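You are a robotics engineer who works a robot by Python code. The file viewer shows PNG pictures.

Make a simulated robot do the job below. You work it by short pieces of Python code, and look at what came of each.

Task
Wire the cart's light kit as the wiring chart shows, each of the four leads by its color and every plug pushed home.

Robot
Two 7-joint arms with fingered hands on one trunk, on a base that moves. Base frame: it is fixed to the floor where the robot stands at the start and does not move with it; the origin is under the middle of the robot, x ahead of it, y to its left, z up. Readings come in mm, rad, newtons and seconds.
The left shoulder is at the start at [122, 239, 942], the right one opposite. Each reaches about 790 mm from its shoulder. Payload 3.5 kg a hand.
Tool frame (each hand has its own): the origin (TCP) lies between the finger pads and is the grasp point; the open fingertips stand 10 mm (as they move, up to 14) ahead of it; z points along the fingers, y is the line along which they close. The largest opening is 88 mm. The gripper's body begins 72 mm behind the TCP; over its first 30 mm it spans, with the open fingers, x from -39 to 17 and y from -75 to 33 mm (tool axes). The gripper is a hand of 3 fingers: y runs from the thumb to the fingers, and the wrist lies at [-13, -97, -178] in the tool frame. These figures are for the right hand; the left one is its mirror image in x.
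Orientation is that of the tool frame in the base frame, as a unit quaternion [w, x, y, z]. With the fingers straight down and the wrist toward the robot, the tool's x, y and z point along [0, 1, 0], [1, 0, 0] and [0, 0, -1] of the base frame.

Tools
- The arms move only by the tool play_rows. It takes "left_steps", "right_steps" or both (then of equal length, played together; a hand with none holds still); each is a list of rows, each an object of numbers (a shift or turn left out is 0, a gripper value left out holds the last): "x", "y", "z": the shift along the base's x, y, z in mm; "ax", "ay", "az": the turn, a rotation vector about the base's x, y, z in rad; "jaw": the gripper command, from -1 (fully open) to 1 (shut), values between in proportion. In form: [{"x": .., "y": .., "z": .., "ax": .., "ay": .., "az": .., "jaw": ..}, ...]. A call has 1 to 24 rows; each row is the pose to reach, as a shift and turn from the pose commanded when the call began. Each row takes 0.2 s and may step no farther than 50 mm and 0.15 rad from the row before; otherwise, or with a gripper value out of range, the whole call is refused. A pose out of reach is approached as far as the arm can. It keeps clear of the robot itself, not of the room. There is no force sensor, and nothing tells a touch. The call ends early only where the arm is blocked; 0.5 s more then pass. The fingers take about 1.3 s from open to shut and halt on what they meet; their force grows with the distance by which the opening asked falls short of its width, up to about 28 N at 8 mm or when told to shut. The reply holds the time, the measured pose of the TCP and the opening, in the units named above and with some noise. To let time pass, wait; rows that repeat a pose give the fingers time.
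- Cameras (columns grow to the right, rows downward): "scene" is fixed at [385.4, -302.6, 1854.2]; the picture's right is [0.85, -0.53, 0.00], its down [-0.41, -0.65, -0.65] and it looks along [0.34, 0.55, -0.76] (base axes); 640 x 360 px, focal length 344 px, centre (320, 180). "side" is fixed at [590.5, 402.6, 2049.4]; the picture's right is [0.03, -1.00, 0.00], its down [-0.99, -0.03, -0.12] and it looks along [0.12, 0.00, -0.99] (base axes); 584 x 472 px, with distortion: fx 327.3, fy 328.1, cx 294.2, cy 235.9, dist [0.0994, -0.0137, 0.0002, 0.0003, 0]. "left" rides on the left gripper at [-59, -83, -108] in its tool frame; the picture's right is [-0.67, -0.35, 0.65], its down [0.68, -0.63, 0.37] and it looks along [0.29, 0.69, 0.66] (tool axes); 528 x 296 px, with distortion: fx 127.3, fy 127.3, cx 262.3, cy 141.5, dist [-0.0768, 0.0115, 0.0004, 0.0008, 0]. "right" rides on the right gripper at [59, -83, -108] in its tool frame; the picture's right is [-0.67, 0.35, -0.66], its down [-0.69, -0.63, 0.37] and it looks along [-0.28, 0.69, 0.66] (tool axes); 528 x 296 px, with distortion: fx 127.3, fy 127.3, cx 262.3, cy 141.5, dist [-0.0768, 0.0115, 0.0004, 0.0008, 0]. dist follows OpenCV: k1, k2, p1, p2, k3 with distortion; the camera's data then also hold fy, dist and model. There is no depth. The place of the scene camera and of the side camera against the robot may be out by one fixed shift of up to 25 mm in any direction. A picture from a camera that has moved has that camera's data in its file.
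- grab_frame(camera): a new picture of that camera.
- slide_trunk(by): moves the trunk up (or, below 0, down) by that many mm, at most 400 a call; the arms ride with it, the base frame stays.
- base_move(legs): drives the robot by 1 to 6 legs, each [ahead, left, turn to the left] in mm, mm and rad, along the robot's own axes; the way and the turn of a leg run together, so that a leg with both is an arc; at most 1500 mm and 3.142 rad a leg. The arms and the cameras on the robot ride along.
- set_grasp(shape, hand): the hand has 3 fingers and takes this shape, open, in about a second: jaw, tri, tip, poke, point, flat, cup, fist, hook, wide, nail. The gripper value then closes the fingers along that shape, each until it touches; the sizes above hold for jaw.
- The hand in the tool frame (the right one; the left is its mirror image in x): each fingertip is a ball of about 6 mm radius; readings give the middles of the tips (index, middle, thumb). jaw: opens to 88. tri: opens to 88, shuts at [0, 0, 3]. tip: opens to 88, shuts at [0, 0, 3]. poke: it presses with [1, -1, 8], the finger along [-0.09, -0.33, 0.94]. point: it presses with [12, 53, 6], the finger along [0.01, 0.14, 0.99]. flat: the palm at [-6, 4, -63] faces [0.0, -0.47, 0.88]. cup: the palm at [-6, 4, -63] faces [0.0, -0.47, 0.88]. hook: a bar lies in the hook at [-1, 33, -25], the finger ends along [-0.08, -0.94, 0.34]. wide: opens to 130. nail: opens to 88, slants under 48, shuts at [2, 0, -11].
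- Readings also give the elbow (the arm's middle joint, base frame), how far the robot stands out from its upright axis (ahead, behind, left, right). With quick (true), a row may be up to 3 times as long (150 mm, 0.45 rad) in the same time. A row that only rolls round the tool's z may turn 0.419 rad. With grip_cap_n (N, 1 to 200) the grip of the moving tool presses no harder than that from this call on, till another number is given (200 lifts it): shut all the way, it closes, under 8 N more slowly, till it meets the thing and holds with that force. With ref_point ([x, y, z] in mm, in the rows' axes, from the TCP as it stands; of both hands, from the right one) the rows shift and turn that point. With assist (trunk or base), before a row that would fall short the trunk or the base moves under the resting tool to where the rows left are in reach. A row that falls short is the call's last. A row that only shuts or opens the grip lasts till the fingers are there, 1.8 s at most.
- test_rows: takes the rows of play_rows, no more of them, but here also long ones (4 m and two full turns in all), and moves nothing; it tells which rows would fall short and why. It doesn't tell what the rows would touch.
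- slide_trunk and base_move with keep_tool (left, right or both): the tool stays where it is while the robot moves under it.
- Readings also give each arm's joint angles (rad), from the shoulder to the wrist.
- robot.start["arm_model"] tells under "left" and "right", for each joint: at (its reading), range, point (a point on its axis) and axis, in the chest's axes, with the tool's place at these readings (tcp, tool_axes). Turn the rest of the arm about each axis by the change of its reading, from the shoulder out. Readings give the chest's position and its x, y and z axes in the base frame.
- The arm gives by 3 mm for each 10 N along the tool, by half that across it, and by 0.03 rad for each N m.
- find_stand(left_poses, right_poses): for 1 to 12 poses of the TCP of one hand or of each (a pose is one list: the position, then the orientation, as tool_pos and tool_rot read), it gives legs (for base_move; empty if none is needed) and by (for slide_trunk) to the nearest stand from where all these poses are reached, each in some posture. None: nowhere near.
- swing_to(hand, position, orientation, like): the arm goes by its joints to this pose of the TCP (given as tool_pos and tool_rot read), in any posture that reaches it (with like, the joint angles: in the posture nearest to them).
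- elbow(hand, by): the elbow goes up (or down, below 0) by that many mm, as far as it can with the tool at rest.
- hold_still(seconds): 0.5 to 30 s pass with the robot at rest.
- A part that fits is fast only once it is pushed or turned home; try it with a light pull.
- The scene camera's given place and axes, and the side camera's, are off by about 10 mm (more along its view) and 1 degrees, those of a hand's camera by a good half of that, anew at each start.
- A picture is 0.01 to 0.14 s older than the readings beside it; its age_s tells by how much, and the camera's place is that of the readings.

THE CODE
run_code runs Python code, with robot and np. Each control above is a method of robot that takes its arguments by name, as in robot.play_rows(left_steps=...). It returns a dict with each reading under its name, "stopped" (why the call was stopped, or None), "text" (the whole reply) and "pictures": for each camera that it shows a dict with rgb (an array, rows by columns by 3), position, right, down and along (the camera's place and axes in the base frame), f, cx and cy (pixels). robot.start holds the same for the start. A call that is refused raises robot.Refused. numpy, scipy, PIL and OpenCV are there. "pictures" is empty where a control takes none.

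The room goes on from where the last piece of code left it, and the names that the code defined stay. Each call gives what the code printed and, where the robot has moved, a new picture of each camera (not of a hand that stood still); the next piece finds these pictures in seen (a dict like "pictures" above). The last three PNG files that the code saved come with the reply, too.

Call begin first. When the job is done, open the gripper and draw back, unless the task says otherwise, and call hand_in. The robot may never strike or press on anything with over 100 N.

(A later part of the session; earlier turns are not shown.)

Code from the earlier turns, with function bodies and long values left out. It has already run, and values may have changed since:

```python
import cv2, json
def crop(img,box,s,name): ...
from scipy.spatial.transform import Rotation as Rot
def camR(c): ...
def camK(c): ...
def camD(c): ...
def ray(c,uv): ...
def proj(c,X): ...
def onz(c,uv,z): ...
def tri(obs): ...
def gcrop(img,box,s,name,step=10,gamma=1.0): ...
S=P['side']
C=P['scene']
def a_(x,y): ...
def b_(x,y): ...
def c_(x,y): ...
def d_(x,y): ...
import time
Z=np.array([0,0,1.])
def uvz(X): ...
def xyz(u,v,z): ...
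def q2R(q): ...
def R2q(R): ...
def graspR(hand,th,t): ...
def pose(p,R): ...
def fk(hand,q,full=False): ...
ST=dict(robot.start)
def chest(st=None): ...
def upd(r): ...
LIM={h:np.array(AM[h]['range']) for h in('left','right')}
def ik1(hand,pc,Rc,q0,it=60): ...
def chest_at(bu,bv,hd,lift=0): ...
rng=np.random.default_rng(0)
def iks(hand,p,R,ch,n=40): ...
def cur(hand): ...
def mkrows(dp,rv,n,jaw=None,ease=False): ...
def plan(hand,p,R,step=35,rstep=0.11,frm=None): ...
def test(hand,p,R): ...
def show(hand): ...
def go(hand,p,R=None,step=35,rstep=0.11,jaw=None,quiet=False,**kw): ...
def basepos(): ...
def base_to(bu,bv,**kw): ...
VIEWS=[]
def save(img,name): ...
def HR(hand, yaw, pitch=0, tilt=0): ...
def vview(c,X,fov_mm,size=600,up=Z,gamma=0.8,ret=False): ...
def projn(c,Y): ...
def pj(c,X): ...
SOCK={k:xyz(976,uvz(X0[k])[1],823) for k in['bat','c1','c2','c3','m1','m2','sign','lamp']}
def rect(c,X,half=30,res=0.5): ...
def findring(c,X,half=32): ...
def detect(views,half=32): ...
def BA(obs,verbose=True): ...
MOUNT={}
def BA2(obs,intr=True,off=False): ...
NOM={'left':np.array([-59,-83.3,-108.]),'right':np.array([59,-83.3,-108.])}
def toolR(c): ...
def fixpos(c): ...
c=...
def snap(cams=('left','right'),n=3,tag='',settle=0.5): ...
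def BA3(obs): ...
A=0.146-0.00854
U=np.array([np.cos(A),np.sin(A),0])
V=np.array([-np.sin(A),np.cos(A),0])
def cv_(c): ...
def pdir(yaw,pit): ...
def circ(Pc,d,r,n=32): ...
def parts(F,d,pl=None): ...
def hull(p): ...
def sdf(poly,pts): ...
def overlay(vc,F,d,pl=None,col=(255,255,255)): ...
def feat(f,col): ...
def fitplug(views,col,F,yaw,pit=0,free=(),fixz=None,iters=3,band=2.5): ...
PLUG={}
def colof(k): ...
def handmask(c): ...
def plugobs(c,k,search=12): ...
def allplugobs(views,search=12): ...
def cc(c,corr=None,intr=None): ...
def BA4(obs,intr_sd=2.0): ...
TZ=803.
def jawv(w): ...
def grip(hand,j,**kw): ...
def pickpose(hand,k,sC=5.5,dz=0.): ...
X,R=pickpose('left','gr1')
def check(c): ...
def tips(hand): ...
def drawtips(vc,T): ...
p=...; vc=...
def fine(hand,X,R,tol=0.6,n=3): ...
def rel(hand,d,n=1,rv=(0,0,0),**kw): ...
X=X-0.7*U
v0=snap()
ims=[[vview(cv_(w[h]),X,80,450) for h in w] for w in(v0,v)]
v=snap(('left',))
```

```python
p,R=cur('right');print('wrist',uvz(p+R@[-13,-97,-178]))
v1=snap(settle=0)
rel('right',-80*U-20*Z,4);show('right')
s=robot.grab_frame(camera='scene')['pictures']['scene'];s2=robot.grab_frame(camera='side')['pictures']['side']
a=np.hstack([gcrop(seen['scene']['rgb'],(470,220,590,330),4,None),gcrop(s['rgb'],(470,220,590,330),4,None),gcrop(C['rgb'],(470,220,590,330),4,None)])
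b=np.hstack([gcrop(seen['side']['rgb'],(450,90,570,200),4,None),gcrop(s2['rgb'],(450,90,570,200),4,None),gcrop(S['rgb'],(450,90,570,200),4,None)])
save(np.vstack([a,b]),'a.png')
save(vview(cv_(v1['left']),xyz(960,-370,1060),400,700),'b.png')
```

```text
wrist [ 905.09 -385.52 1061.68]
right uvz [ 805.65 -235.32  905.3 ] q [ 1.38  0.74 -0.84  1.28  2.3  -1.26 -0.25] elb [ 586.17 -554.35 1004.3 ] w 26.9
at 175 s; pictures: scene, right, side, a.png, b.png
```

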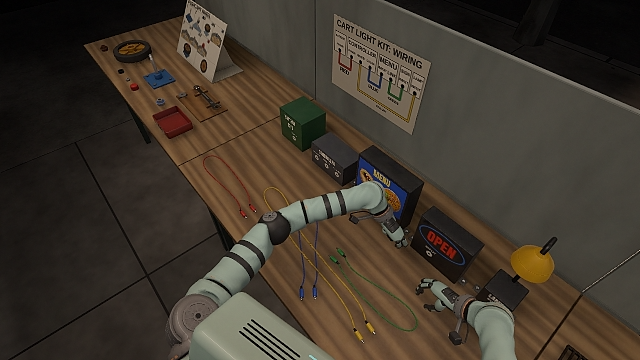

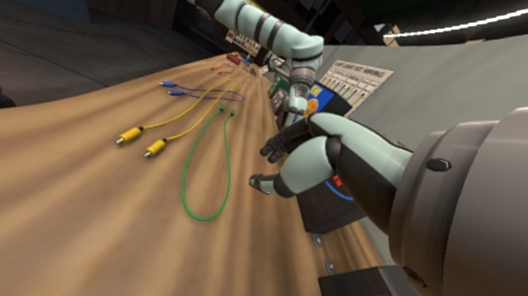

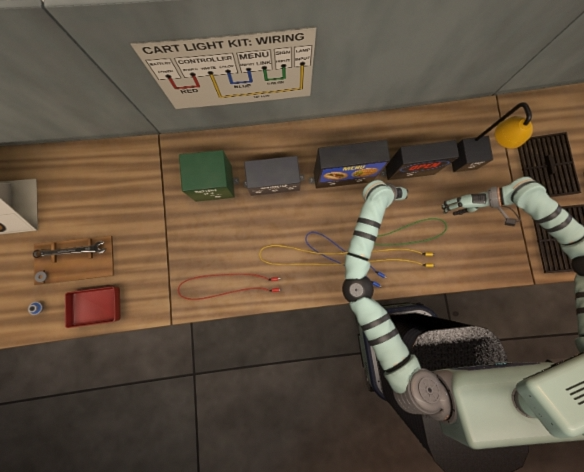

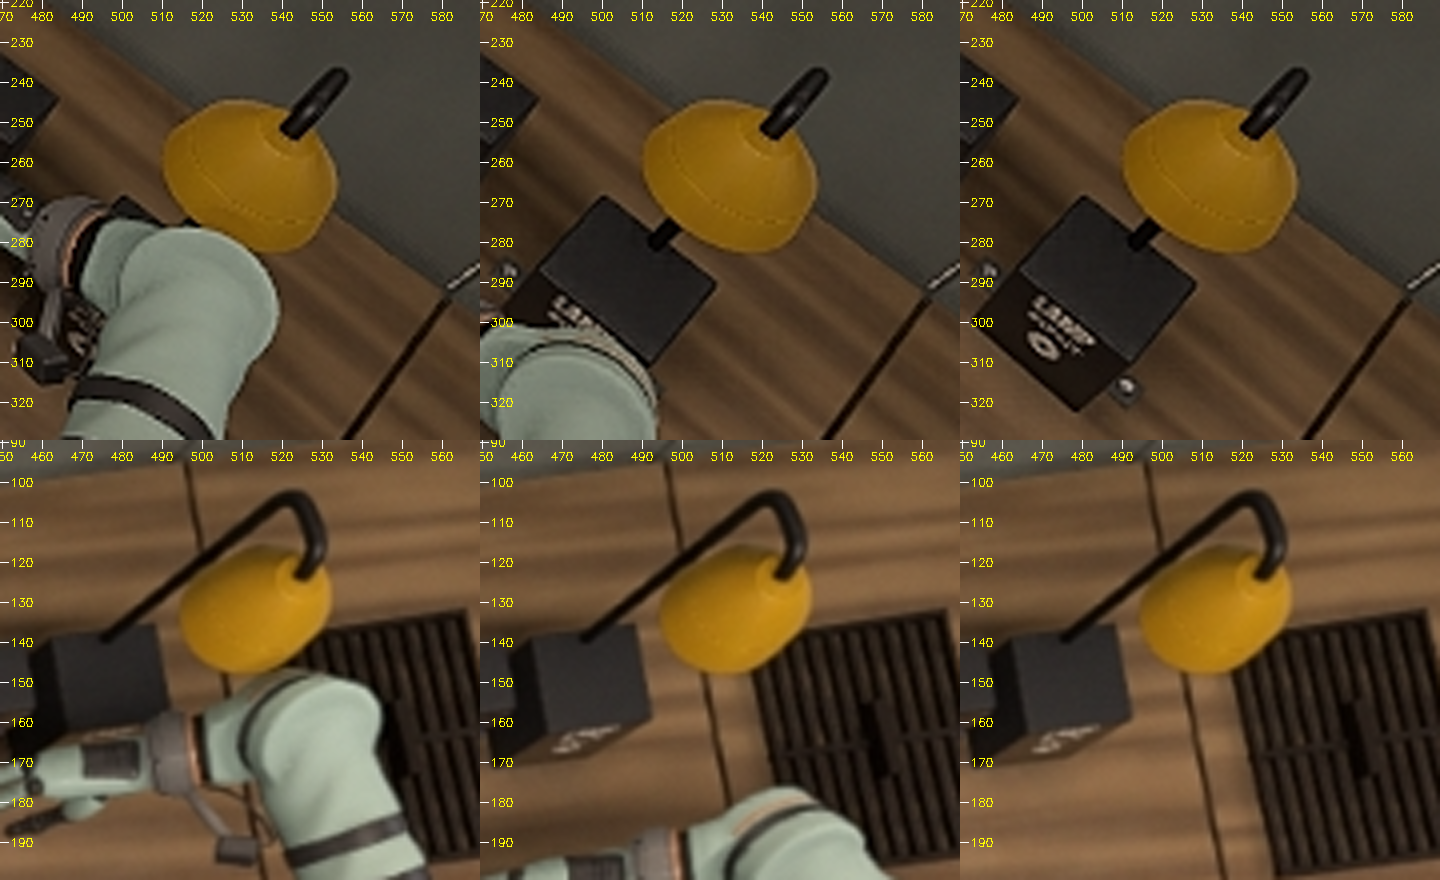

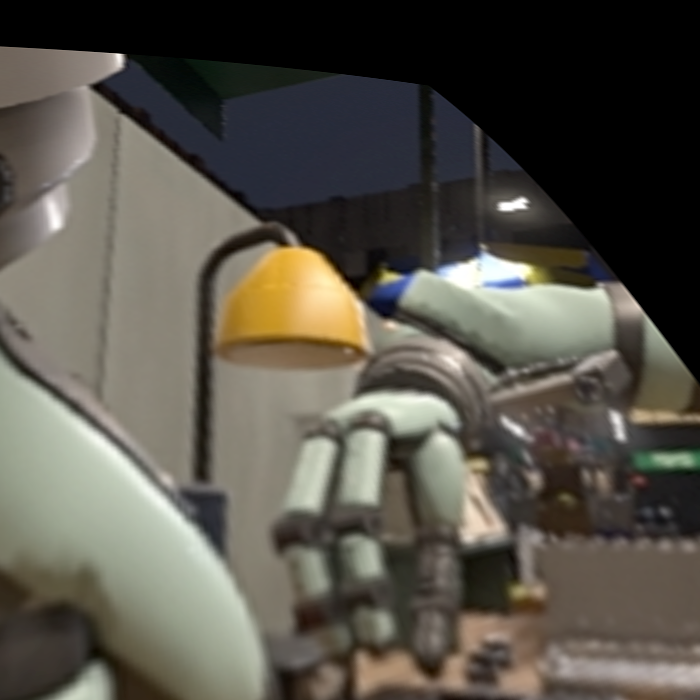

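```python
BOX={'bat':(508,645,962),'ctl':(260,448,912),'menu':(-25,202,1042),'sign':(-262,-78,965),'lamp':(-416,-320,908)}
SHADE=xyz(1000,-367,1078)
def spheres(hand,p,R,w=None):
    w=ST[hand+'_grip_width'] if w is None else w;h=w/2+6
    L=[(5,h,3,6),(-9,h,3,6),(0,-h,3,6),(8,h*.6+22,-25,10),(-12,h*.6+22,-25,10),(8,28,-65,12),(-14,28,-65,12),(0,-h*.5-22,-35,14),(0,-50,-70,18),(-25,15,-86,14),(-25,-20,-95,14),(-25,-55,-90,14),(0,0,-90,17),(-13,-70,-130,40),(-13,-97,-178,52),(59,-83,-108,22)]
    L=np.array(L,float)
    if hand=='left': L[:,0]*=-1
    return L[:,:3]@R.T+p,L[:,3]
def clear(hand,p,R,w=None):
    Pn,r=spheres(hand,p,R,w);u=Pn@U;v=Pn@V;z=Pn[:,2];out={'table':(z-TZ-r).min(),'shade':(np.linalg.norm(Pn-SHADE,axis=1)-62-r).min(),'wall':(1130-u-r).min()}
    for k,(a,b,t) in BOX.items():
        out[k]=(np.sqrt(np.maximum(970-u,0)**2+np.maximum(np.maximum(a-v,v-b),0)**2+np.maximum(z-t,0)**2)-r).min()
    o='left' if hand=='right' else 'right';Q,s=spheres(o,*cur(o))
    out['hand']=(np.linalg.norm(Pn[:,None]-Q[None],axis=2)-r[:,None]-s[None]).min()
    k=min(out,key=out.get);return float(out[k]),k
_go0=go
def go(hand,p,R=None,margin=15,**kw):
    if R is None: R=cur(hand)[1]
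    p0,R0_=cur(hand);dp,rv,n=plan(hand,p,R,15,0.06);c0=clear(hand,p0,R0_)[0]
    cl=[clear(hand,p0+dp*i/n,Rot.from_rotvec(rv*i/n).as_matrix()@R0_) for i in range(1,n+1)];m=min(cl)
    if m[0]<min(margin,c0-0.5): raise RuntimeError('too close: %s'%str(m))
    if np.linalg.norm(dp)>25 or np.linalg.norm(rv)>0.15:
        t=test(hand,p,R)
        if 'every row is in reach' not in t: raise RuntimeError(t)
    return _go0(hand,p,R,**kw)
p,R=cur('left');c=cv_(v1['right']);print(uvz(c['position']),uvz(p))
vc=vview(c,p+R@[15,-30,-80],330,900,ret=True)
def line(vc,a,b,col=(0,255,255)):
    q=pj(vc,np.array([a,b]));cv2.line(vc['rgb'],tuple(np.round(q[0]*16).astype(int)),tuple(np.round(q[1]*16).astype(int)),col,1,cv2.LINE_AA,4)
for y in(-75,33):
    B=[p+R@np.array(a) for a in[(39,y,-72),(-17,y,-72),(-17,y,-102),(39,y,-102)]]
    for i in range(4): line(vc,B[i],B[(i+1)%4],(0,255,255) if y>0 else (255,0,255))
line(vc,p+18*U,p+18*U+200*Z,(255,0,0));line(vc,p+18*U+80*V,p+18*U+200*Z+80*V,(255,128,0))
drawtips(vc,tips('left'));save(vc['rgb'],'a.png')
```

```text
[ 829.88 -330.82 1013.97] [898.6  -56.77 880.7 ]
at 175 s; pictures: a.png
```

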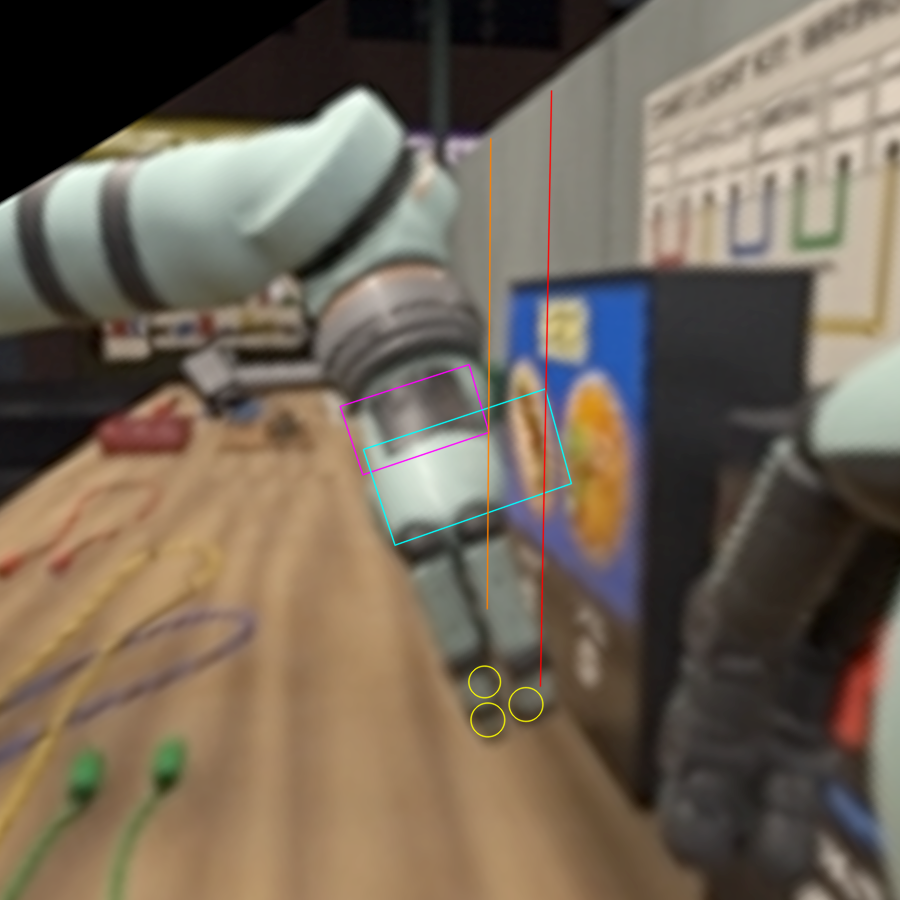

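```python
TILT=0.28
def pickpose(hand,k,sC=5.5,dz=0.,t=None):
    t=TILT if t is None else t
    p=PLUG[k];R=graspR(hand,p['yaw'],t);d=pdir(p['yaw'],0);Cn=np.array(p['C2'])
    low=3.5*np.cos(t)+5*np.sin(t)+6
    X=Cn-d*sC;X[2]=TZ+low+dz;return X,R
def remeasure(k,views,search=20,draw=True):
    p=PLUG[k];vs=[];Xs=[]
    for c in views:
        d=cv_(c);o=plugobs(d,k,search)
        if o: vs.append(d);Xs.append(onz(d,o['uv'],809.2))
    if not vs: print('not found');return None
    F,yw,pt,pl,e=fitplug(vs,colof(k),np.mean(Xs,0)+12.5*pdir(p['yaw'],0),p['yaw'],fixz=809.2,iters=3)
    Cn=F-12.5*pdir(yw,0);print(k,len(vs),'views',uvz(Cn),'yaw %.3f e %.2f'%(yw-A,e),'moved',uvz(Cn-p['C2']),round(yw-p['yaw'],3))
    p['C']=p['C2']=Cn;p['yaw']=yw
    return np.hstack([overlay(vview(d,Cn,70,400,ret=True),F,pdir(yw,0)) for d in vs])
grip('left',jawv(22))
X,R=pickpose('left','gr1')
go('left',xyz(810,30,890),HR('left',0.5,0,0.28))
va=snap(('left',))
go('left',X+50*Z,R)
go('right',xyz(800,-130,860),HR('right',1.1,0.1,0.0))
v=snap()
save(remeasure('gr1',[va['left'],v['left'],v['right']]),'a.png')
```

```text
left w 21.2 [[-3.8, 16.9, 3.1], [9.1, 17.0, 3.6], [1.1, -17.1, 1.6]]
left uvz [809.79  31.03 890.5 ] q [ 1.49  1.27 -1.2   1.86  1.38 -1.2   0.83] elb [ 504.61  252.84 1090.8 ] w 21.1
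   err 1.2 mm 0.006 rad
left uvz [779.    43.47 862.9 ] q [ 1.53  1.19 -1.31  1.95  1.38 -1.71  1.71] elb [ 521.72  235.73 1084.  ] w 21.1
   err 2.3 mm 0.006 rad
right uvz [ 803.12 -126.64  862.  ] q [ 1.54  0.53 -1.11  1.36  1.62 -1.03  0.3 ] elb [ 609.18 -478.49 1024.2 ] w 26.9
   err 5.0 mm 0.006 rad
gr1 2 views [772.24  52.29 809.16] yaw 1.541 e 0.13 moved [-5.12  1.5  -0.06] -0.119
at 182 s; pictures: scene, right, left, side, a.png
```

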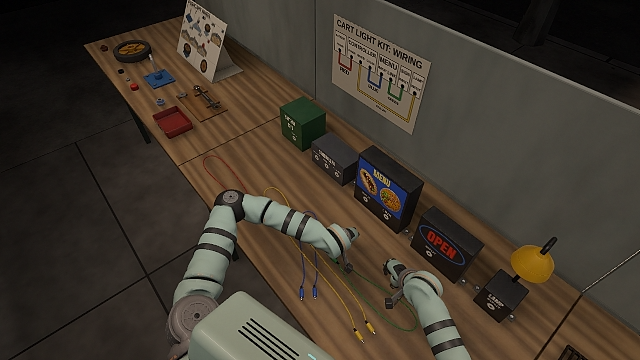

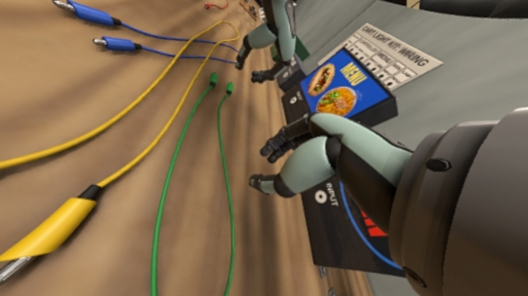

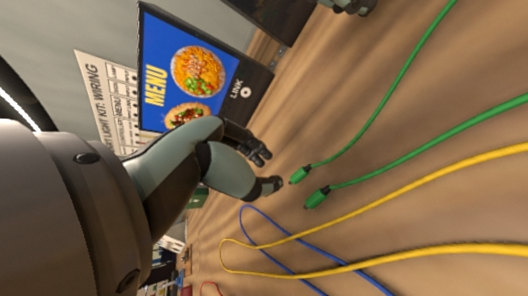

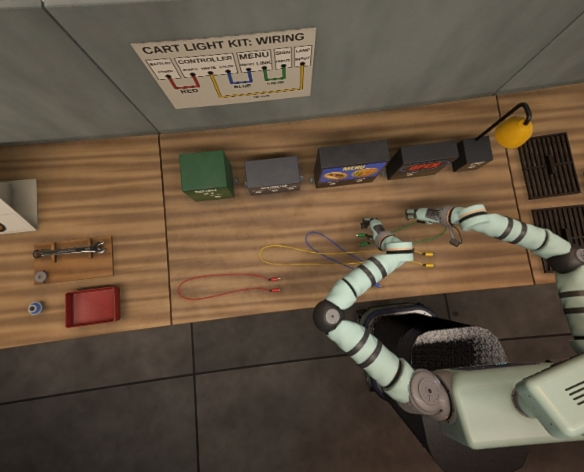

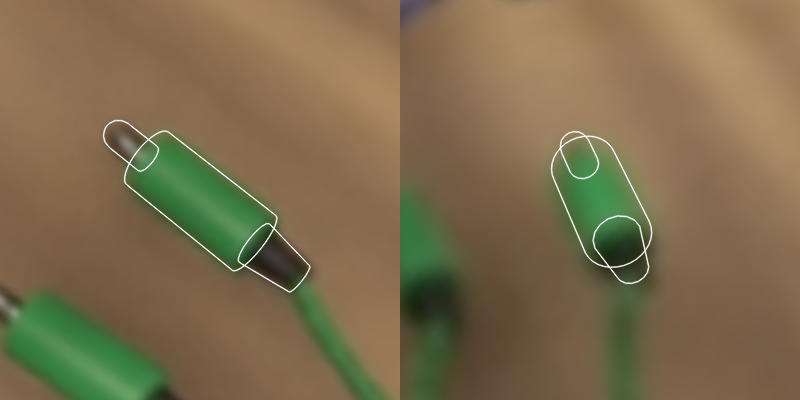

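```python
def est(hand,settle=0.5):
    if settle: upd(robot.hold_still(seconds=settle))
    c=dict(robot.grab_frame(camera=hand)['pictures'][hand]);c['cam']=hand;R=toolR(c)
    p=0.55*(np.array(c['position'])-R@NOM[hand])+0.45*np.array(ST[hand+'_tool_pos']);R=Rot.from_matrix([R,cur(hand)[1]]).mean().as_matrix()
    return p,R
def fine(hand,X,R,tol=0.7,n=3):
    for i in range(n+1):
        p,R1=est(hand);rv=Rot.from_matrix(R@R1.T).as_rotvec()
        if (np.linalg.norm(p-X)<tol and np.linalg.norm(rv)<0.008) or i==n: break
        g=1 if i==0 else .7
        rel(hand,g*(X-p),max(2,int(np.linalg.norm(X-p)/8)+1),g*rv)
    print('fine',i,uvz(p-X),rv*1000);return p,R1
X,R=pickpose('left','gr1');print(uvz(X))
go('left',X+12*Z,R,step=20,margin=5,quiet=True);p,_=fine('left',X+12*Z,R)
for dz in(4,1,-2):
    rel('left',X+dz*Z-p if dz==4 else -3*Z,2);p,_=est('left');print(dz,uvz(p-X),np.array([uvz(t)[2] for t in tips('left')]))
v0=snap(settle=0)
grip('left',1.0,grip_cap_n=6);p,_=est('left',1.0);print(uvz(p-X),ST['left_grip_width'],ST['left_fingertips']);print(np.array([uvz(t) for t in tips('left')]))
v=snap(settle=0)
ims=[[vview(cv_(w[h]),X,80,450) for h in w] for w in(v0,v)]
save(np.vstack([np.hstack(i) for i in ims]),'a.png')
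```

```text
[772.08  46.79 813.75]
fine 3 [ 0.35 -0.11 -0.2 ] [0.52 2.71 2.22]
4 [0.7  0.15 3.46] [812.6  814.44 815.33]
1 [-0.11 -0.7   0.65] [809.9  811.74 812.63]
-2 [-0.72 -0.32 -1.88] [807.25 809.09 809.88]
left w 7.5 [[-6.6, 10.4, 4.5], [10.2, 8.4, 3.5], [0.2, -10.6, 2.6]]
[-0.75 -0.54 -1.45] 7.3 [[-4.4, 9.1, 4.6], [10.2, 8.4, 3.5], [0.2, -10.6, 2.6]]
[[780.12  42.21 806.1 ]
 [779.85  55.96 811.17]
 [760.55  46.71 809.22]]
at 193 s; pictures: scene, left, side, a.png
```

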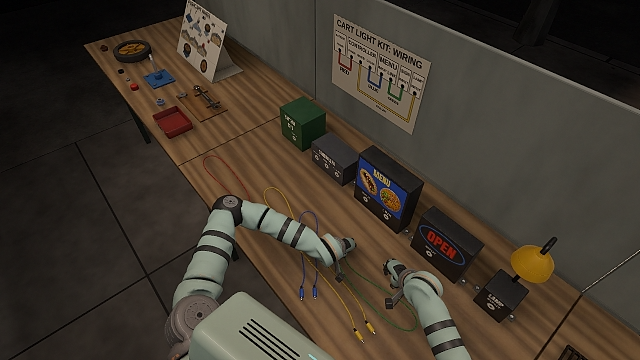

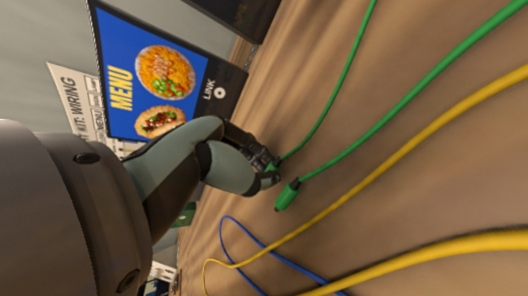

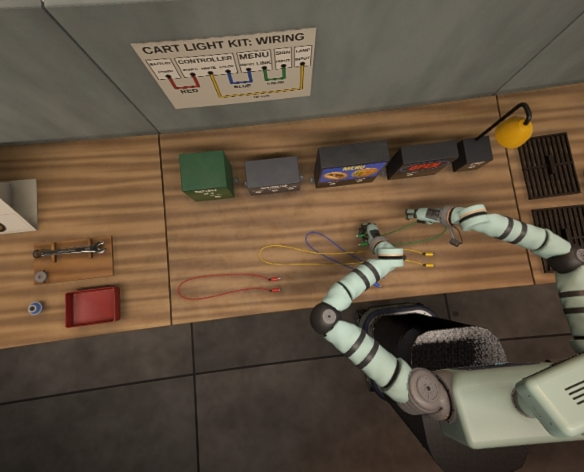

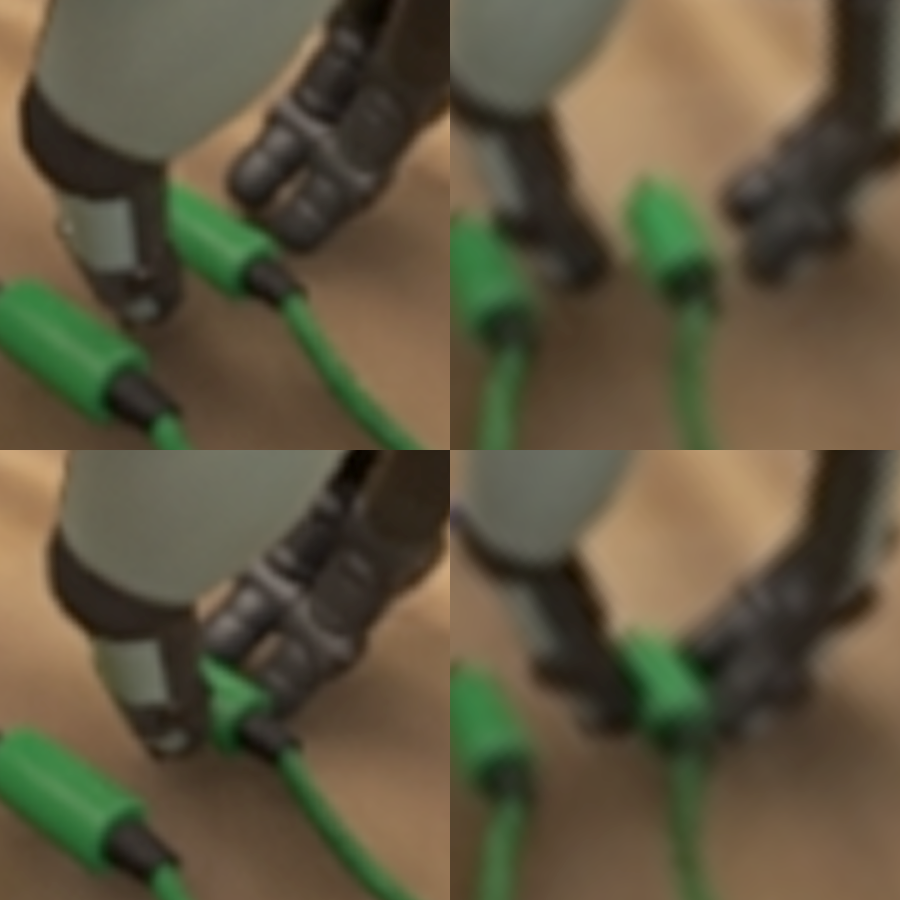

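```python
rel('left',45*Z,8);p,R1=est('left');print(ST['left_grip_width'],ST['left_fingertips'])
v=snap(settle=0)
def heldviews(v,hand,fov=80,size=450):
    p,R=cur(hand);return np.hstack([vview(cv_(v[h]),p+R@[0,0,5],fov,size) for h in v])
a=heldviews(v,'left')
grip('left',1.0,grip_cap_n=14);p,R1=est('left',1.0);print(ST['left_grip_width'],ST['left_fingertips'])
v=snap(settle=0);save(np.vstack([a,heldviews(v,'left')]),'a.png')
```

```text
7.5 [[-6.4, 10.3, 4.2], [10.2, 8.4, 3.5], [0.2, -10.6, 2.6]]
left w 7.5 [[-5.0, 9.2, 4.7], [8.7, 8.5, 3.6], [0.2, -10.6, 2.6]]
6.1 [[-5.0, 9.2, 4.7], [9.2, 7.2, 4.0], [0.2, -10.6, 2.6]]
at 197 s; pictures: scene, left, side, a.png
```

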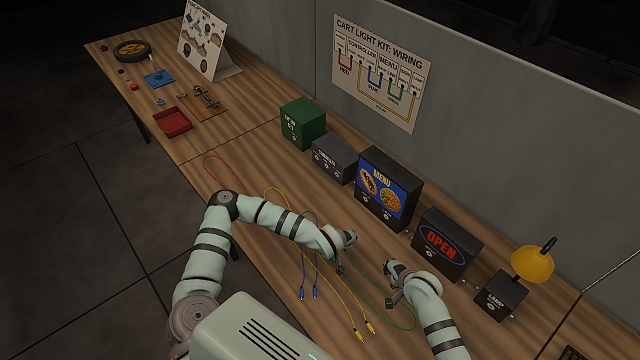

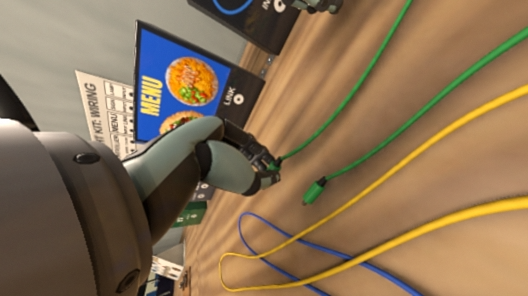

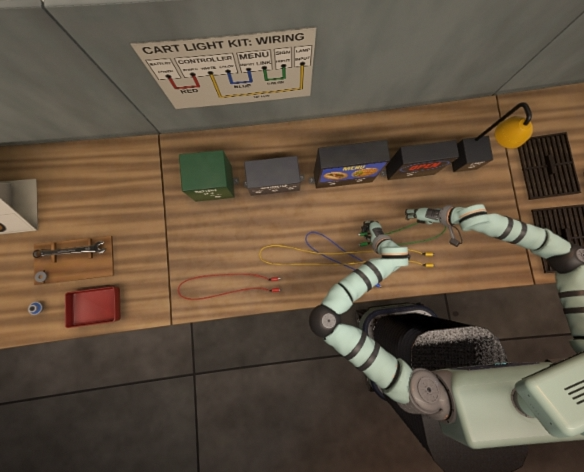

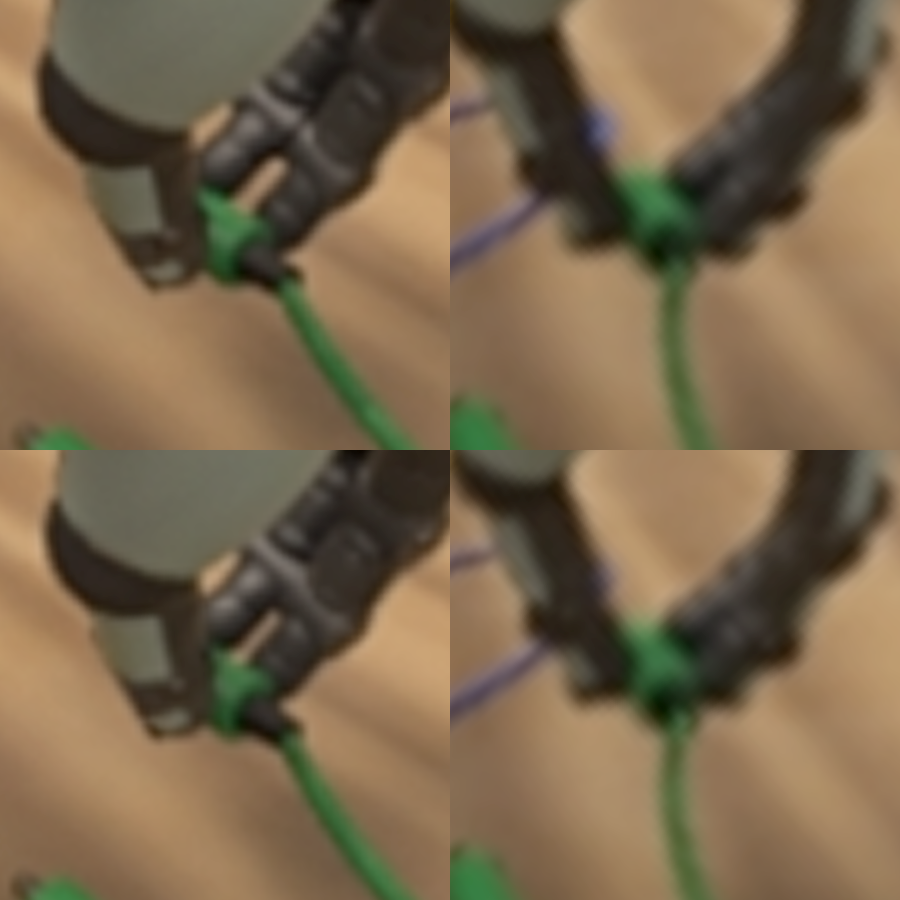

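```python
go('right',xyz(800,-380,900),HR('right',0.8,0.1,0.0))
RI_L=graspR('left',A,TILT)
go('left',xyz(830,-30,875),HR('left',0.8,0,TILT),step=20,rstep=.08)
go('left',xyz(890,-146,860),RI_L,step=20,rstep=.08)
def campose(hand,p,R):
    Rc=MOUNT[hand][1]@R.T;c=dict(VIEWS[0 if hand=='left' else 1]);c.pop('nz',None);c['position']=p+R@NOM[hand];c['right'],c['down'],c['along']=Rc;return cc(c)
HM={h:cv2.dilate(handmask({'cam':h}).astype(np.uint8),np.ones((21,21),np.uint8))>0 for h in('left','right')}
def occl(o,X,Pn,r):
    d=X-o;L=np.linalg.norm(d);d/=L;t=np.clip((Pn-o)@d,0,L);return (np.linalg.norm(o+t[:,None]*d-Pn,axis=1)-r).min()
def findobs(hand,X,want,N=6000,cone=0.35,marg=22,other=None,top=3,dmin=80,dmax=240):
    # want: direction from the target to the camera (u,v,z)
    o='left' if hand=='right' else 'right';want=xyz(*want);want/=np.linalg.norm(want);out=[]
    Pn,r=spheres(o,*cur(o));Pn=Pn[3:];r=r[3:]
    for i in range(N):
        w=want+rng.normal(size=3)*cone*.6;w/=np.linalg.norm(w)
        if w@want<np.cos(cone): continue
        cp_=X+w*rng.uniform(dmin,dmax);ang=(rng.uniform(-.5,1.9),rng.uniform(-.5,1.0),rng.uniform(-.7,.7));R=HR(hand,*ang);p=cp_-R@NOM[hand]
        Y=MOUNT[hand][1]@R.T@(X-cp_)
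        if Y[2]<0.5*np.linalg.norm(Y): continue
        c=campose(hand,p,R);q=pj(c,X)
        if not(45<q[0]<483 and 30<q[1]<266) or HM[hand][int(q[1]),int(q[0])]: continue
        if occl(cp_,X,Pn,r)<3 or clear(hand,p,R)[0]<marg: continue
        a=np.cross(w,Z);a/=np.linalg.norm(a);b=np.cross(w,a);sv=np.linalg.svd(np.c_[pj(c,X+a)-q,pj(c,X+b)-q])[1]
        out.append((np.sqrt(sv[0]*sv[1])**.5*sv[1]**.5,p,R,ang,q,cp_))
    out.sort(key=lambda a:-a[0]);res=[];cp,cR=chest()
    for s,p,R,ang,q,cp_ in out[:60]:
        qq,ok=ik1(hand,cR.T@(p-cp),cR.T@R,ST[hand+'_joint angles'])
        if ok and qq[3]>0.65 and min((qq-LIM[hand][:,0]).min(),(LIM[hand][:,1]-qq).min())>0.15 and qq[5]<-0.35:
            el=cR@fk(hand,qq,True)[2][3]+cp
            if el[2]>930:
                res.append((p,R));print('  obs %.2f px/mm'%s,'tcp',uvz(p),'ang',np.array(ang),'px',q,'cam-X',uvz(cp_-X),'q',qq,clear(hand,p,R))
                if len(res)>=top: break
    return res
Xt=cur('left')[0]+23*U-3*Z
t0=time.time();o1=findobs('right',Xt,(0,-1,0.5));print();o2=findobs('right',Xt,(0.2,-0.5,1));print();o3=findobs('right',Xt,(-0.8,-0.7,0.5));print(time.time()-t0)
```

```text
right uvz [ 798.79 -384.18  901.3 ] q [ 1.34  1.24 -0.98  1.78  1.77 -1.01  0.34] elb [ 515.82 -668.08 1061.8 ] w 26.9
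   err 4.5 mm 0.004 rad
left uvz [828.69 -30.84 875.9 ] q [ 1.5   1.11 -1.2   1.73  1.46 -1.06  0.46] elb [ 537.08  219.78 1071.1 ] w 7.0
   err 1.8 mm 0.002 rad
left uvz [ 890.28 -146.07  860.2 ] q [ 1.55  0.6  -1.03  0.94  2.11 -1.25 -0.81] elb [ 598.13   87.47 1029.3 ] w 0.0
   err 0.4 mm 0.006 rad


  obs 0.96 px/mm tcp [ 928.84 -313.46  923.28] ang [0.63 0.7  0.46] px [147.89  55.46] cam-X [-132.09 -150.53   66.45] q [ 1.18  0.77 -0.83  1.62  0.25 -0.88  1.04] (32.362905685799596, 'lamp')
  obs 0.90 px/mm tcp [ 906.17 -320.41  847.14] ang [0.32 0.36 0.08] px [188.32  36.56] cam-X [-136.62 -146.06   57.11] q [ 1.32  0.83 -1.05  1.53  0.77 -1.01  1.21] (28.489746840499606, 'table')
  obs 0.89 px/mm tcp [ 918.02 -342.61  916.98] ang [0.47 0.63 0.28] px [140.67  48.85] cam-X [-140.21 -172.06   81.57] q [ 1.2   0.87 -0.86  1.67  0.45 -0.95  1.13] (33.02557062344519, 'lamp')
7.631742477416992
at 206 s; pictures: scene, right, left, side
```

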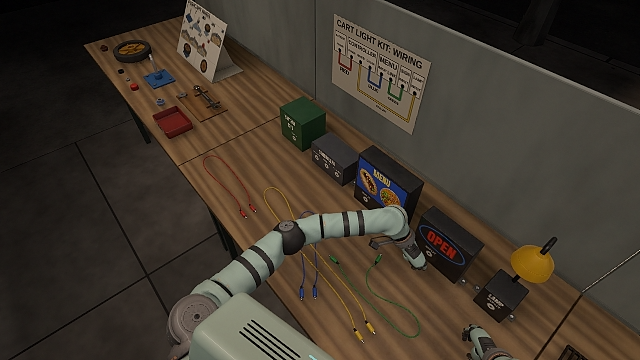

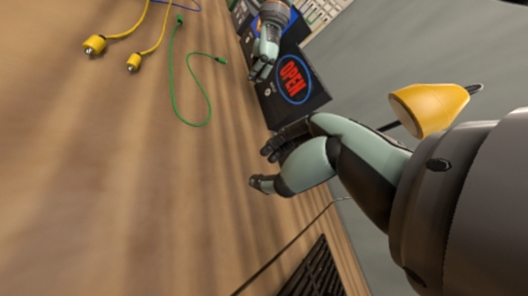

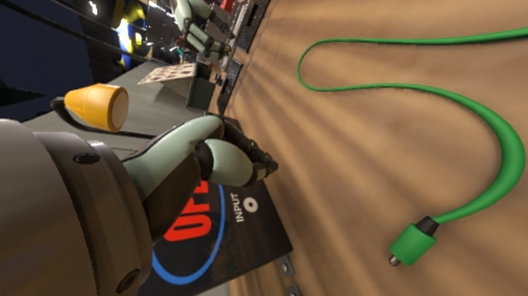

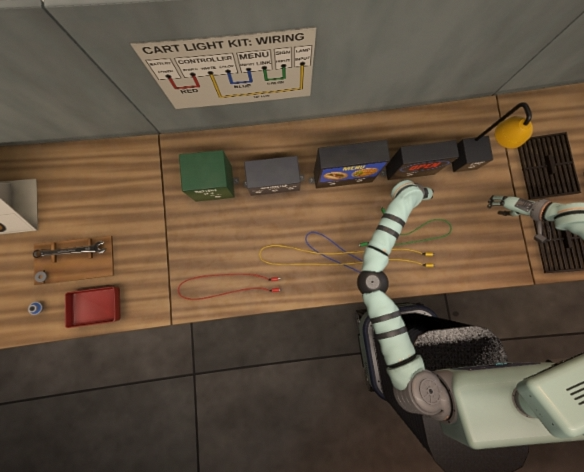

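```python
grip('left',jawv(12))
go('left',xyz(800,-150,930),HR('left',0,0,0))
Xt=cur('left')[0]+10*Z
o1=findobs('right',Xt,(0,-1,0.15),cone=.3,N=12000)
```

```text
left w 12.1 [[-4.4, 12.0, 3.2], [9.6, 11.4, 2.6], [-0.1, -11.6, 2.3]]
left uvz [ 800.77 -150.24  929.8 ] q [ 1.89  0.84 -1.45  1.73  1.56 -1.52  1.84] elb [ 583.06  124.48 1142.1 ] w 12.2
   err 0.8 mm 0.002 rad
  obs 2.71 px/mm tcp [ 925.15 -131.81  973.04] ang [1.54 0.88 0.52] px [143.71  32.  ] cam-X [ 16.62 -81.31  10.36] q [ 1.35  0.33 -0.51  0.92  2.21 -0.69 -1.34] (36.75293518654928, 'sign')
  obs 2.62 px/mm tcp [ 904.76 -220.8   884.22] ang [ 0.48  0.26 -0.21] px [110.67  35.23] cam-X [-11.05 -90.33  36.39] q [ 1.49  0.68 -1.08  1.26  1.34 -0.81  0.76] (23.720391737615273, 'sign')
  obs 2.57 px/mm tcp [ 885.43 -184.27  848.28] ang [ 0.37  0.11 -0.69] px [103.92  78.79] cam-X [  2.94 -90.33  19.09] q [ 1.37  0.56 -0.97  1.06  1.81 -0.74  0.53] (32.27199664263628, 'sign')
at 213 s; pictures: scene, left, side
```

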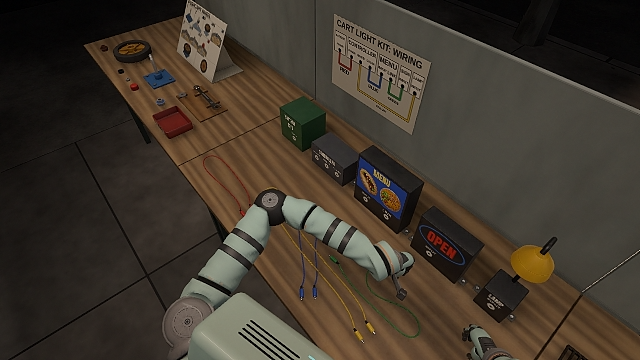

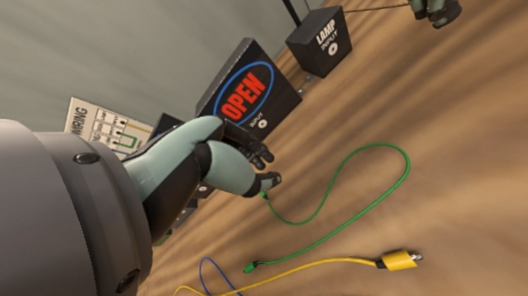

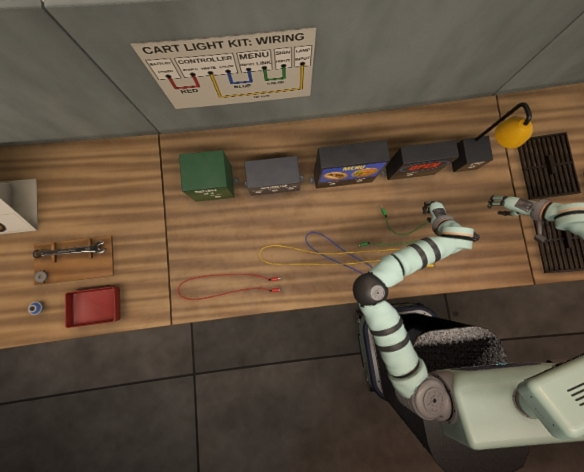

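```python
go('right',xyz(895,-250,870),HR('right',0.42,0.2,-0.3))
ims=[]
for sh,w in(('jaw',8),('tri',12),('tip',12),('nail',22),('nail',12),('jaw',22)):
    if ST['left_shape']!=sh: upd(robot.set_grasp(shape=sh,hand='left'))
    grip('left',jawv(w),grip_cap_n=30);v=snap(('right',),settle=1.0);print(sh,w,ST['left_grip_width'],ST['left_fingertips'])
    p,R=cur('left');vc=vview(cv_(v['right']),p+R@[0,0,-18],100,450,ret=True,gamma=.6)
    for t in tips('left'): cv2.drawMarker(vc['rgb'],tuple(np.round(pj(vc,t)).astype(int)),(255,255,0),0,8)
    ims.append(vc['rgb'])
save(np.vstack([np.hstack(ims[:3]),np.hstack(ims[3:])]),'a.png')
```

```text
right uvz [ 894.75 -250.27  868.6 ] q [ 1.42  0.75 -1.03  1.33  1.43 -0.84  0.77] elb [ 585.79 -556.32 1011.6 ] w 26.9
   err 1.4 mm 0.004 rad
left w 9.4 [[-5.4, 9.1, 2.5], [9.2, 8.7, 3.5], [-0.5, -8.7, 2.1]]
jaw 8 9.3 [[-4.7, 9.7, 3.2], [9.0, 9.6, 2.6], [-0.7, -10.3, 2.1]]
left w 13.8 [[-7.9, 11.7, 3.1], [6.8, 11.9, 2.8], [-0.2, -11.0, 1.6]]
tri 12 11.5 [[-8.3, 11.8, 3.2], [6.5, 12.1, 3.5], [0.4, -12.2, 2.6]]
left w 10.6 [[-1.4, 10.8, 2.1], [7.3, -2.5, -39.3], [-0.4, -12.2, 3.2]]
tip 12 9.7 [[-0.6, 11.0, 3.4], [7.3, -2.5, -39.3], [-0.4, -12.2, 3.2]]
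left w 20.6 [[-1.9, 14.3, -11.5], [8.0, -2.7, -39.6], [-1.5, -16.9, -12.0]]
nail 22 21.1 [[-1.8, 16.8, -10.2], [8.0, -2.7, -39.6], [-0.5, -17.7, -10.9]]
left w 10.7 [[-2.8, 10.3, -11.5], [7.2, -3.1, -40.0], [-2.7, -11.3, -11.7]]
nail 12 10.7 [[-2.5, 12.6, -10.3], [6.7, -3.0, -39.2], [-2.2, -13.4, -12.8]]
left w 19.9 [[-5.1, 14.6, 2.9], [8.9, 15.7, 2.7], [-0.3, -13.1, 2.5]]
jaw 22 20.0 [[-4.7, 17.7, 3.4], [8.6, 17.5, 2.8], [0.3, -18.7, 3.4]]
at 234 s; pictures: scene, right, left, side, a.png
```

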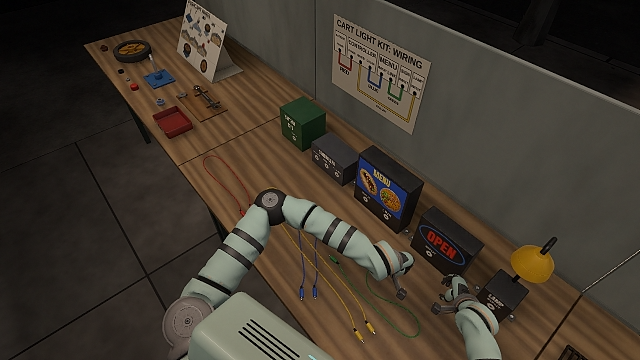

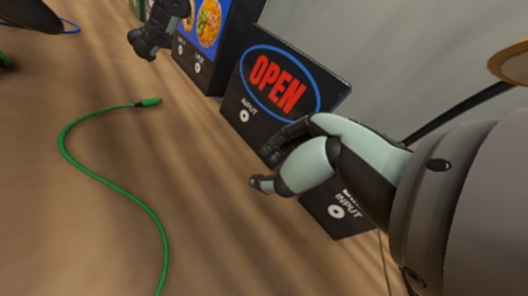

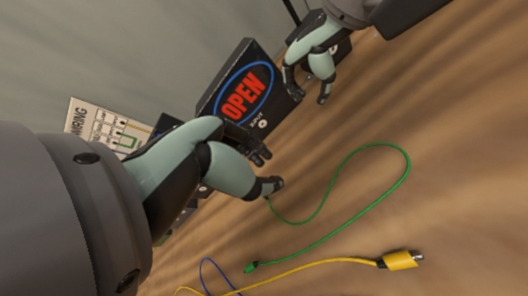

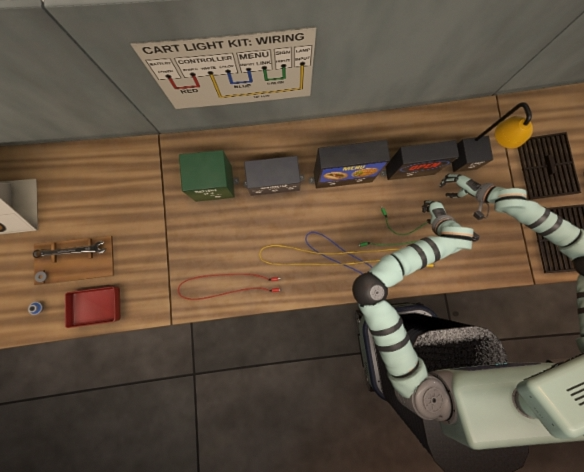

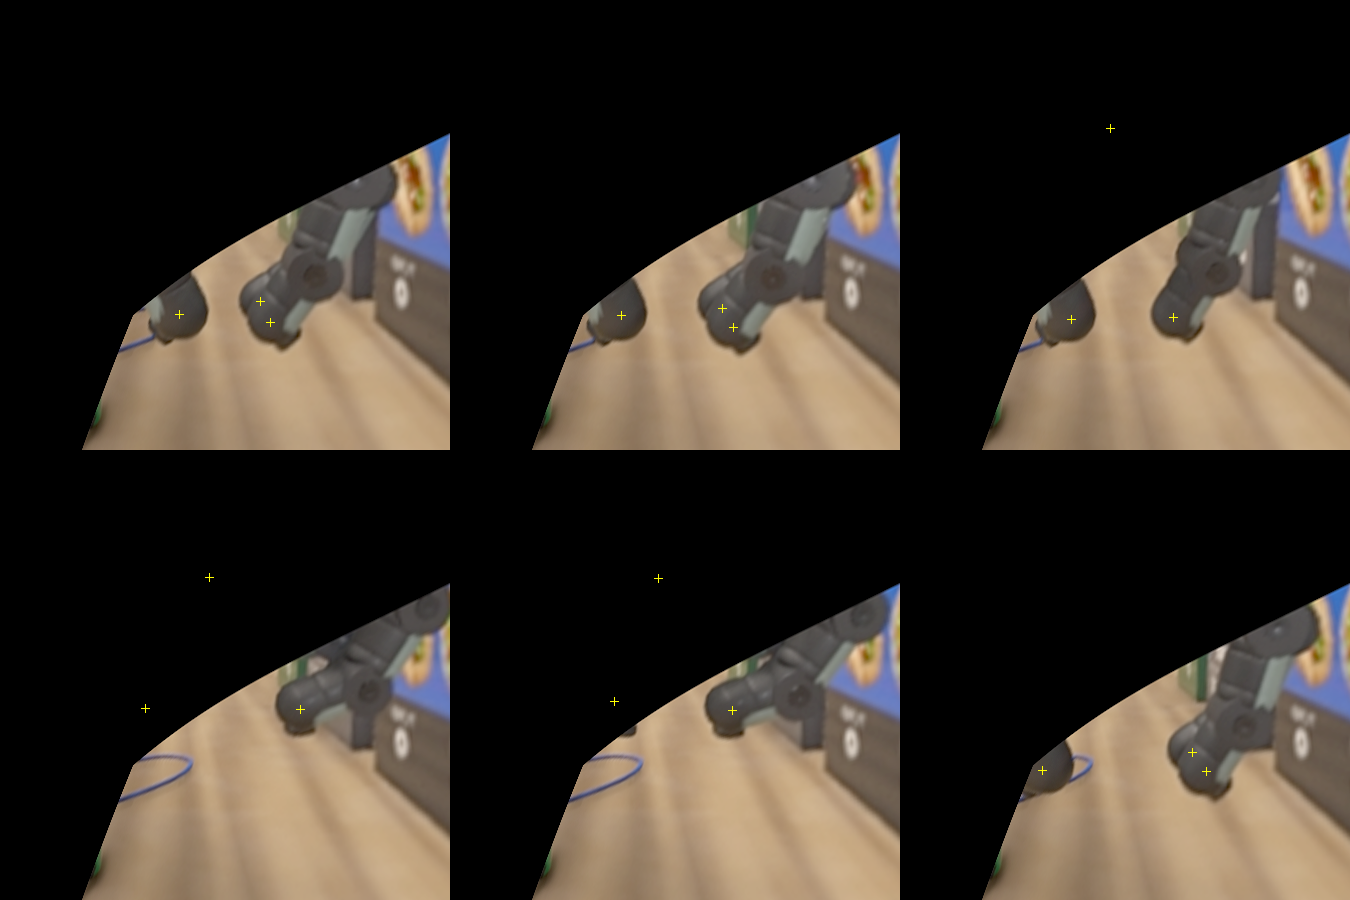

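```python
go('right',xyz(850,-330,890),HR('right',0.7,0.1,-0.1))
s=robot.grab_frame(camera='side')['pictures']['side']
d0=onz(S,(385.5,212),792)+sh_ if False else None
go('left',xyz(850,-40,890),HR('left',0.8,0,0.28))
v=snap()
c=cv_(v['left']);g=feat(c['f32'],'gr')
gcrop(v['left']['rgb'],(230,80,430,260),4,'a.png')
```

```text
right uvz [ 851.46 -329.68  889.5 ] q [ 1.41  0.98 -1.    1.5   1.73 -1.04  0.41] elb [ 560.58 -611.58 1041.8 ] w 26.9
   err 1.6 mm 0.007 rad
left uvz [848.47 -38.93 890.6 ] q [ 1.63  1.08 -1.33  1.63  1.52 -0.99  0.41] elb [ 549.41  202.32 1095.5 ] w 20.0
   err 2.0 mm 0.008 rad
at 238 s; pictures: scene, right, left, side, a.png
```

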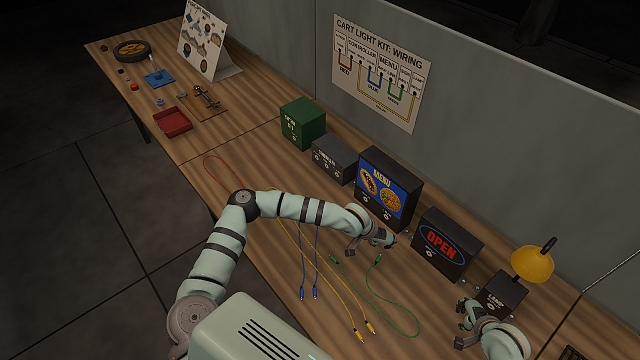

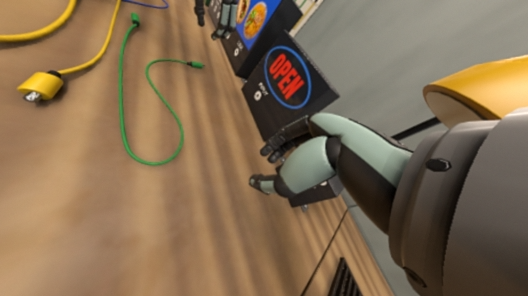

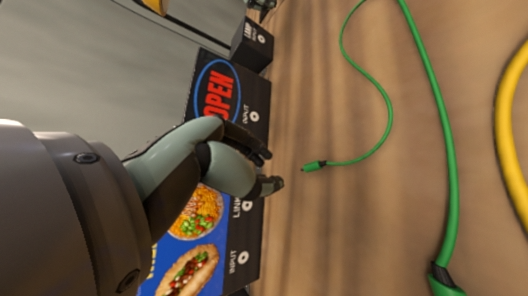

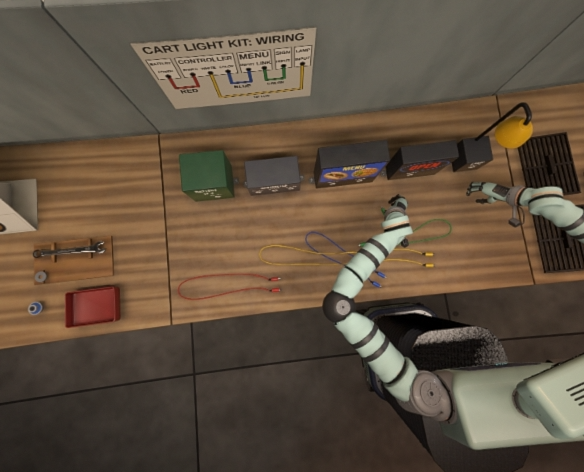

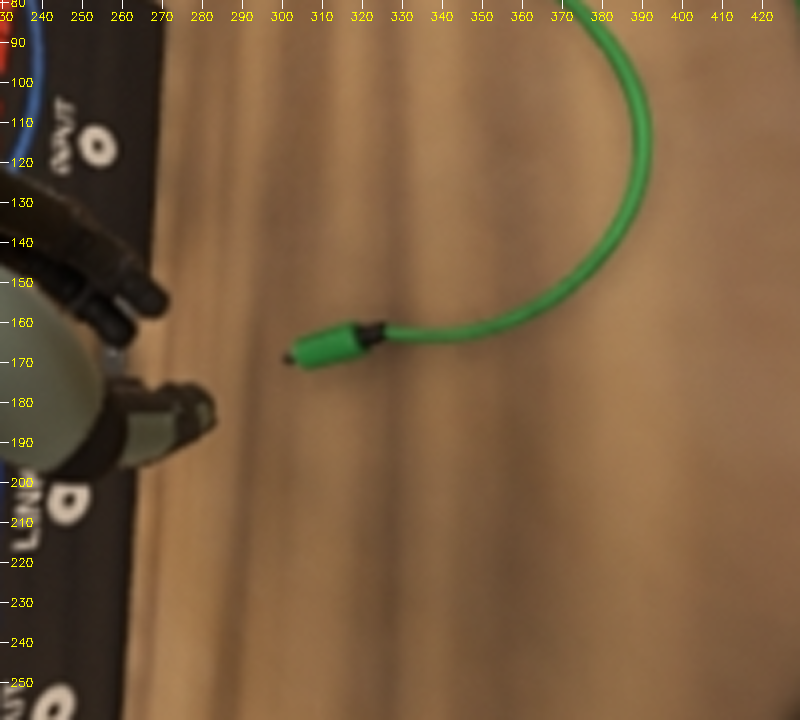

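```python
def seed(k,c,tip,tail):
    d=cv_(c);a=onz(d,tip,809.2);b=onz(d,tail,809.2);p=PLUG[k];p['C']=p['C2']=(a+b)/2;p['yaw']=np.arctan2(*(a-b)[1::-1]);print(k,'seed',uvz(p['C']),p['yaw']-A,np.linalg.norm(a-b))
seed('gr1',v['left'],(300.5,169),(326,162.3))
save(remeasure('gr1',[v['left'],v['right']]),'a.png')
X,R=pickpose('left','gr1')
go('left',X+25*Z,R,margin=10)
o1=findobs('right',PLUG['gr1']['C']+10*Z,(0.2,-1,0.5),cone=.5,N=12000)
```

```text
gr1 seed [848.11 -45.09 809.2 ] 0.2654348891910283 43.99531582357748
gr1 2 views [851.07 -44.52 807.9 ] yaw 0.289 e 0.22 moved [ 2.96  0.57 -1.3 ] 0.023
left uvz [845.91 -45.74 837.  ] q [ 1.45  1.02 -1.2   1.46  1.92 -0.92 -0.48] elb [ 547.8   203.15 1048.4 ] w 20.0
   err 1.8 mm 0.004 rad
  obs 0.98 px/mm tcp [ 904.96 -107.6   949.96] ang [1.69 0.98 0.49] px [122.9  174.15] cam-X [ -36.25 -177.    100.76] q [ 1.36  0.18 -0.31  0.68  2.4  -1.01 -1.51] (49.860876869723384, 'hand')
  obs 0.90 px/mm tcp [905.49 -99.8  897.3 ] ang [ 0.71  0.86 -0.52] px [174.06 198.51] cam-X [ -55.74 -153.4    97.29] q [ 1.28  0.16 -0.39  0.72  2.22 -0.74 -0.96] (31.910036299517742, 'sign')
  obs 0.90 px/mm tcp [ 903.79 -120.42  955.46] ang [1.61 0.91 0.48] px [125.62 164.46] cam-X [ -45.56 -184.76  113.57] q [ 1.3   0.28 -0.44  0.9   2.27 -0.82 -1.38] (51.657264998459866, 'sign')
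at 239 s; pictures: scene, left, side, a.png
```

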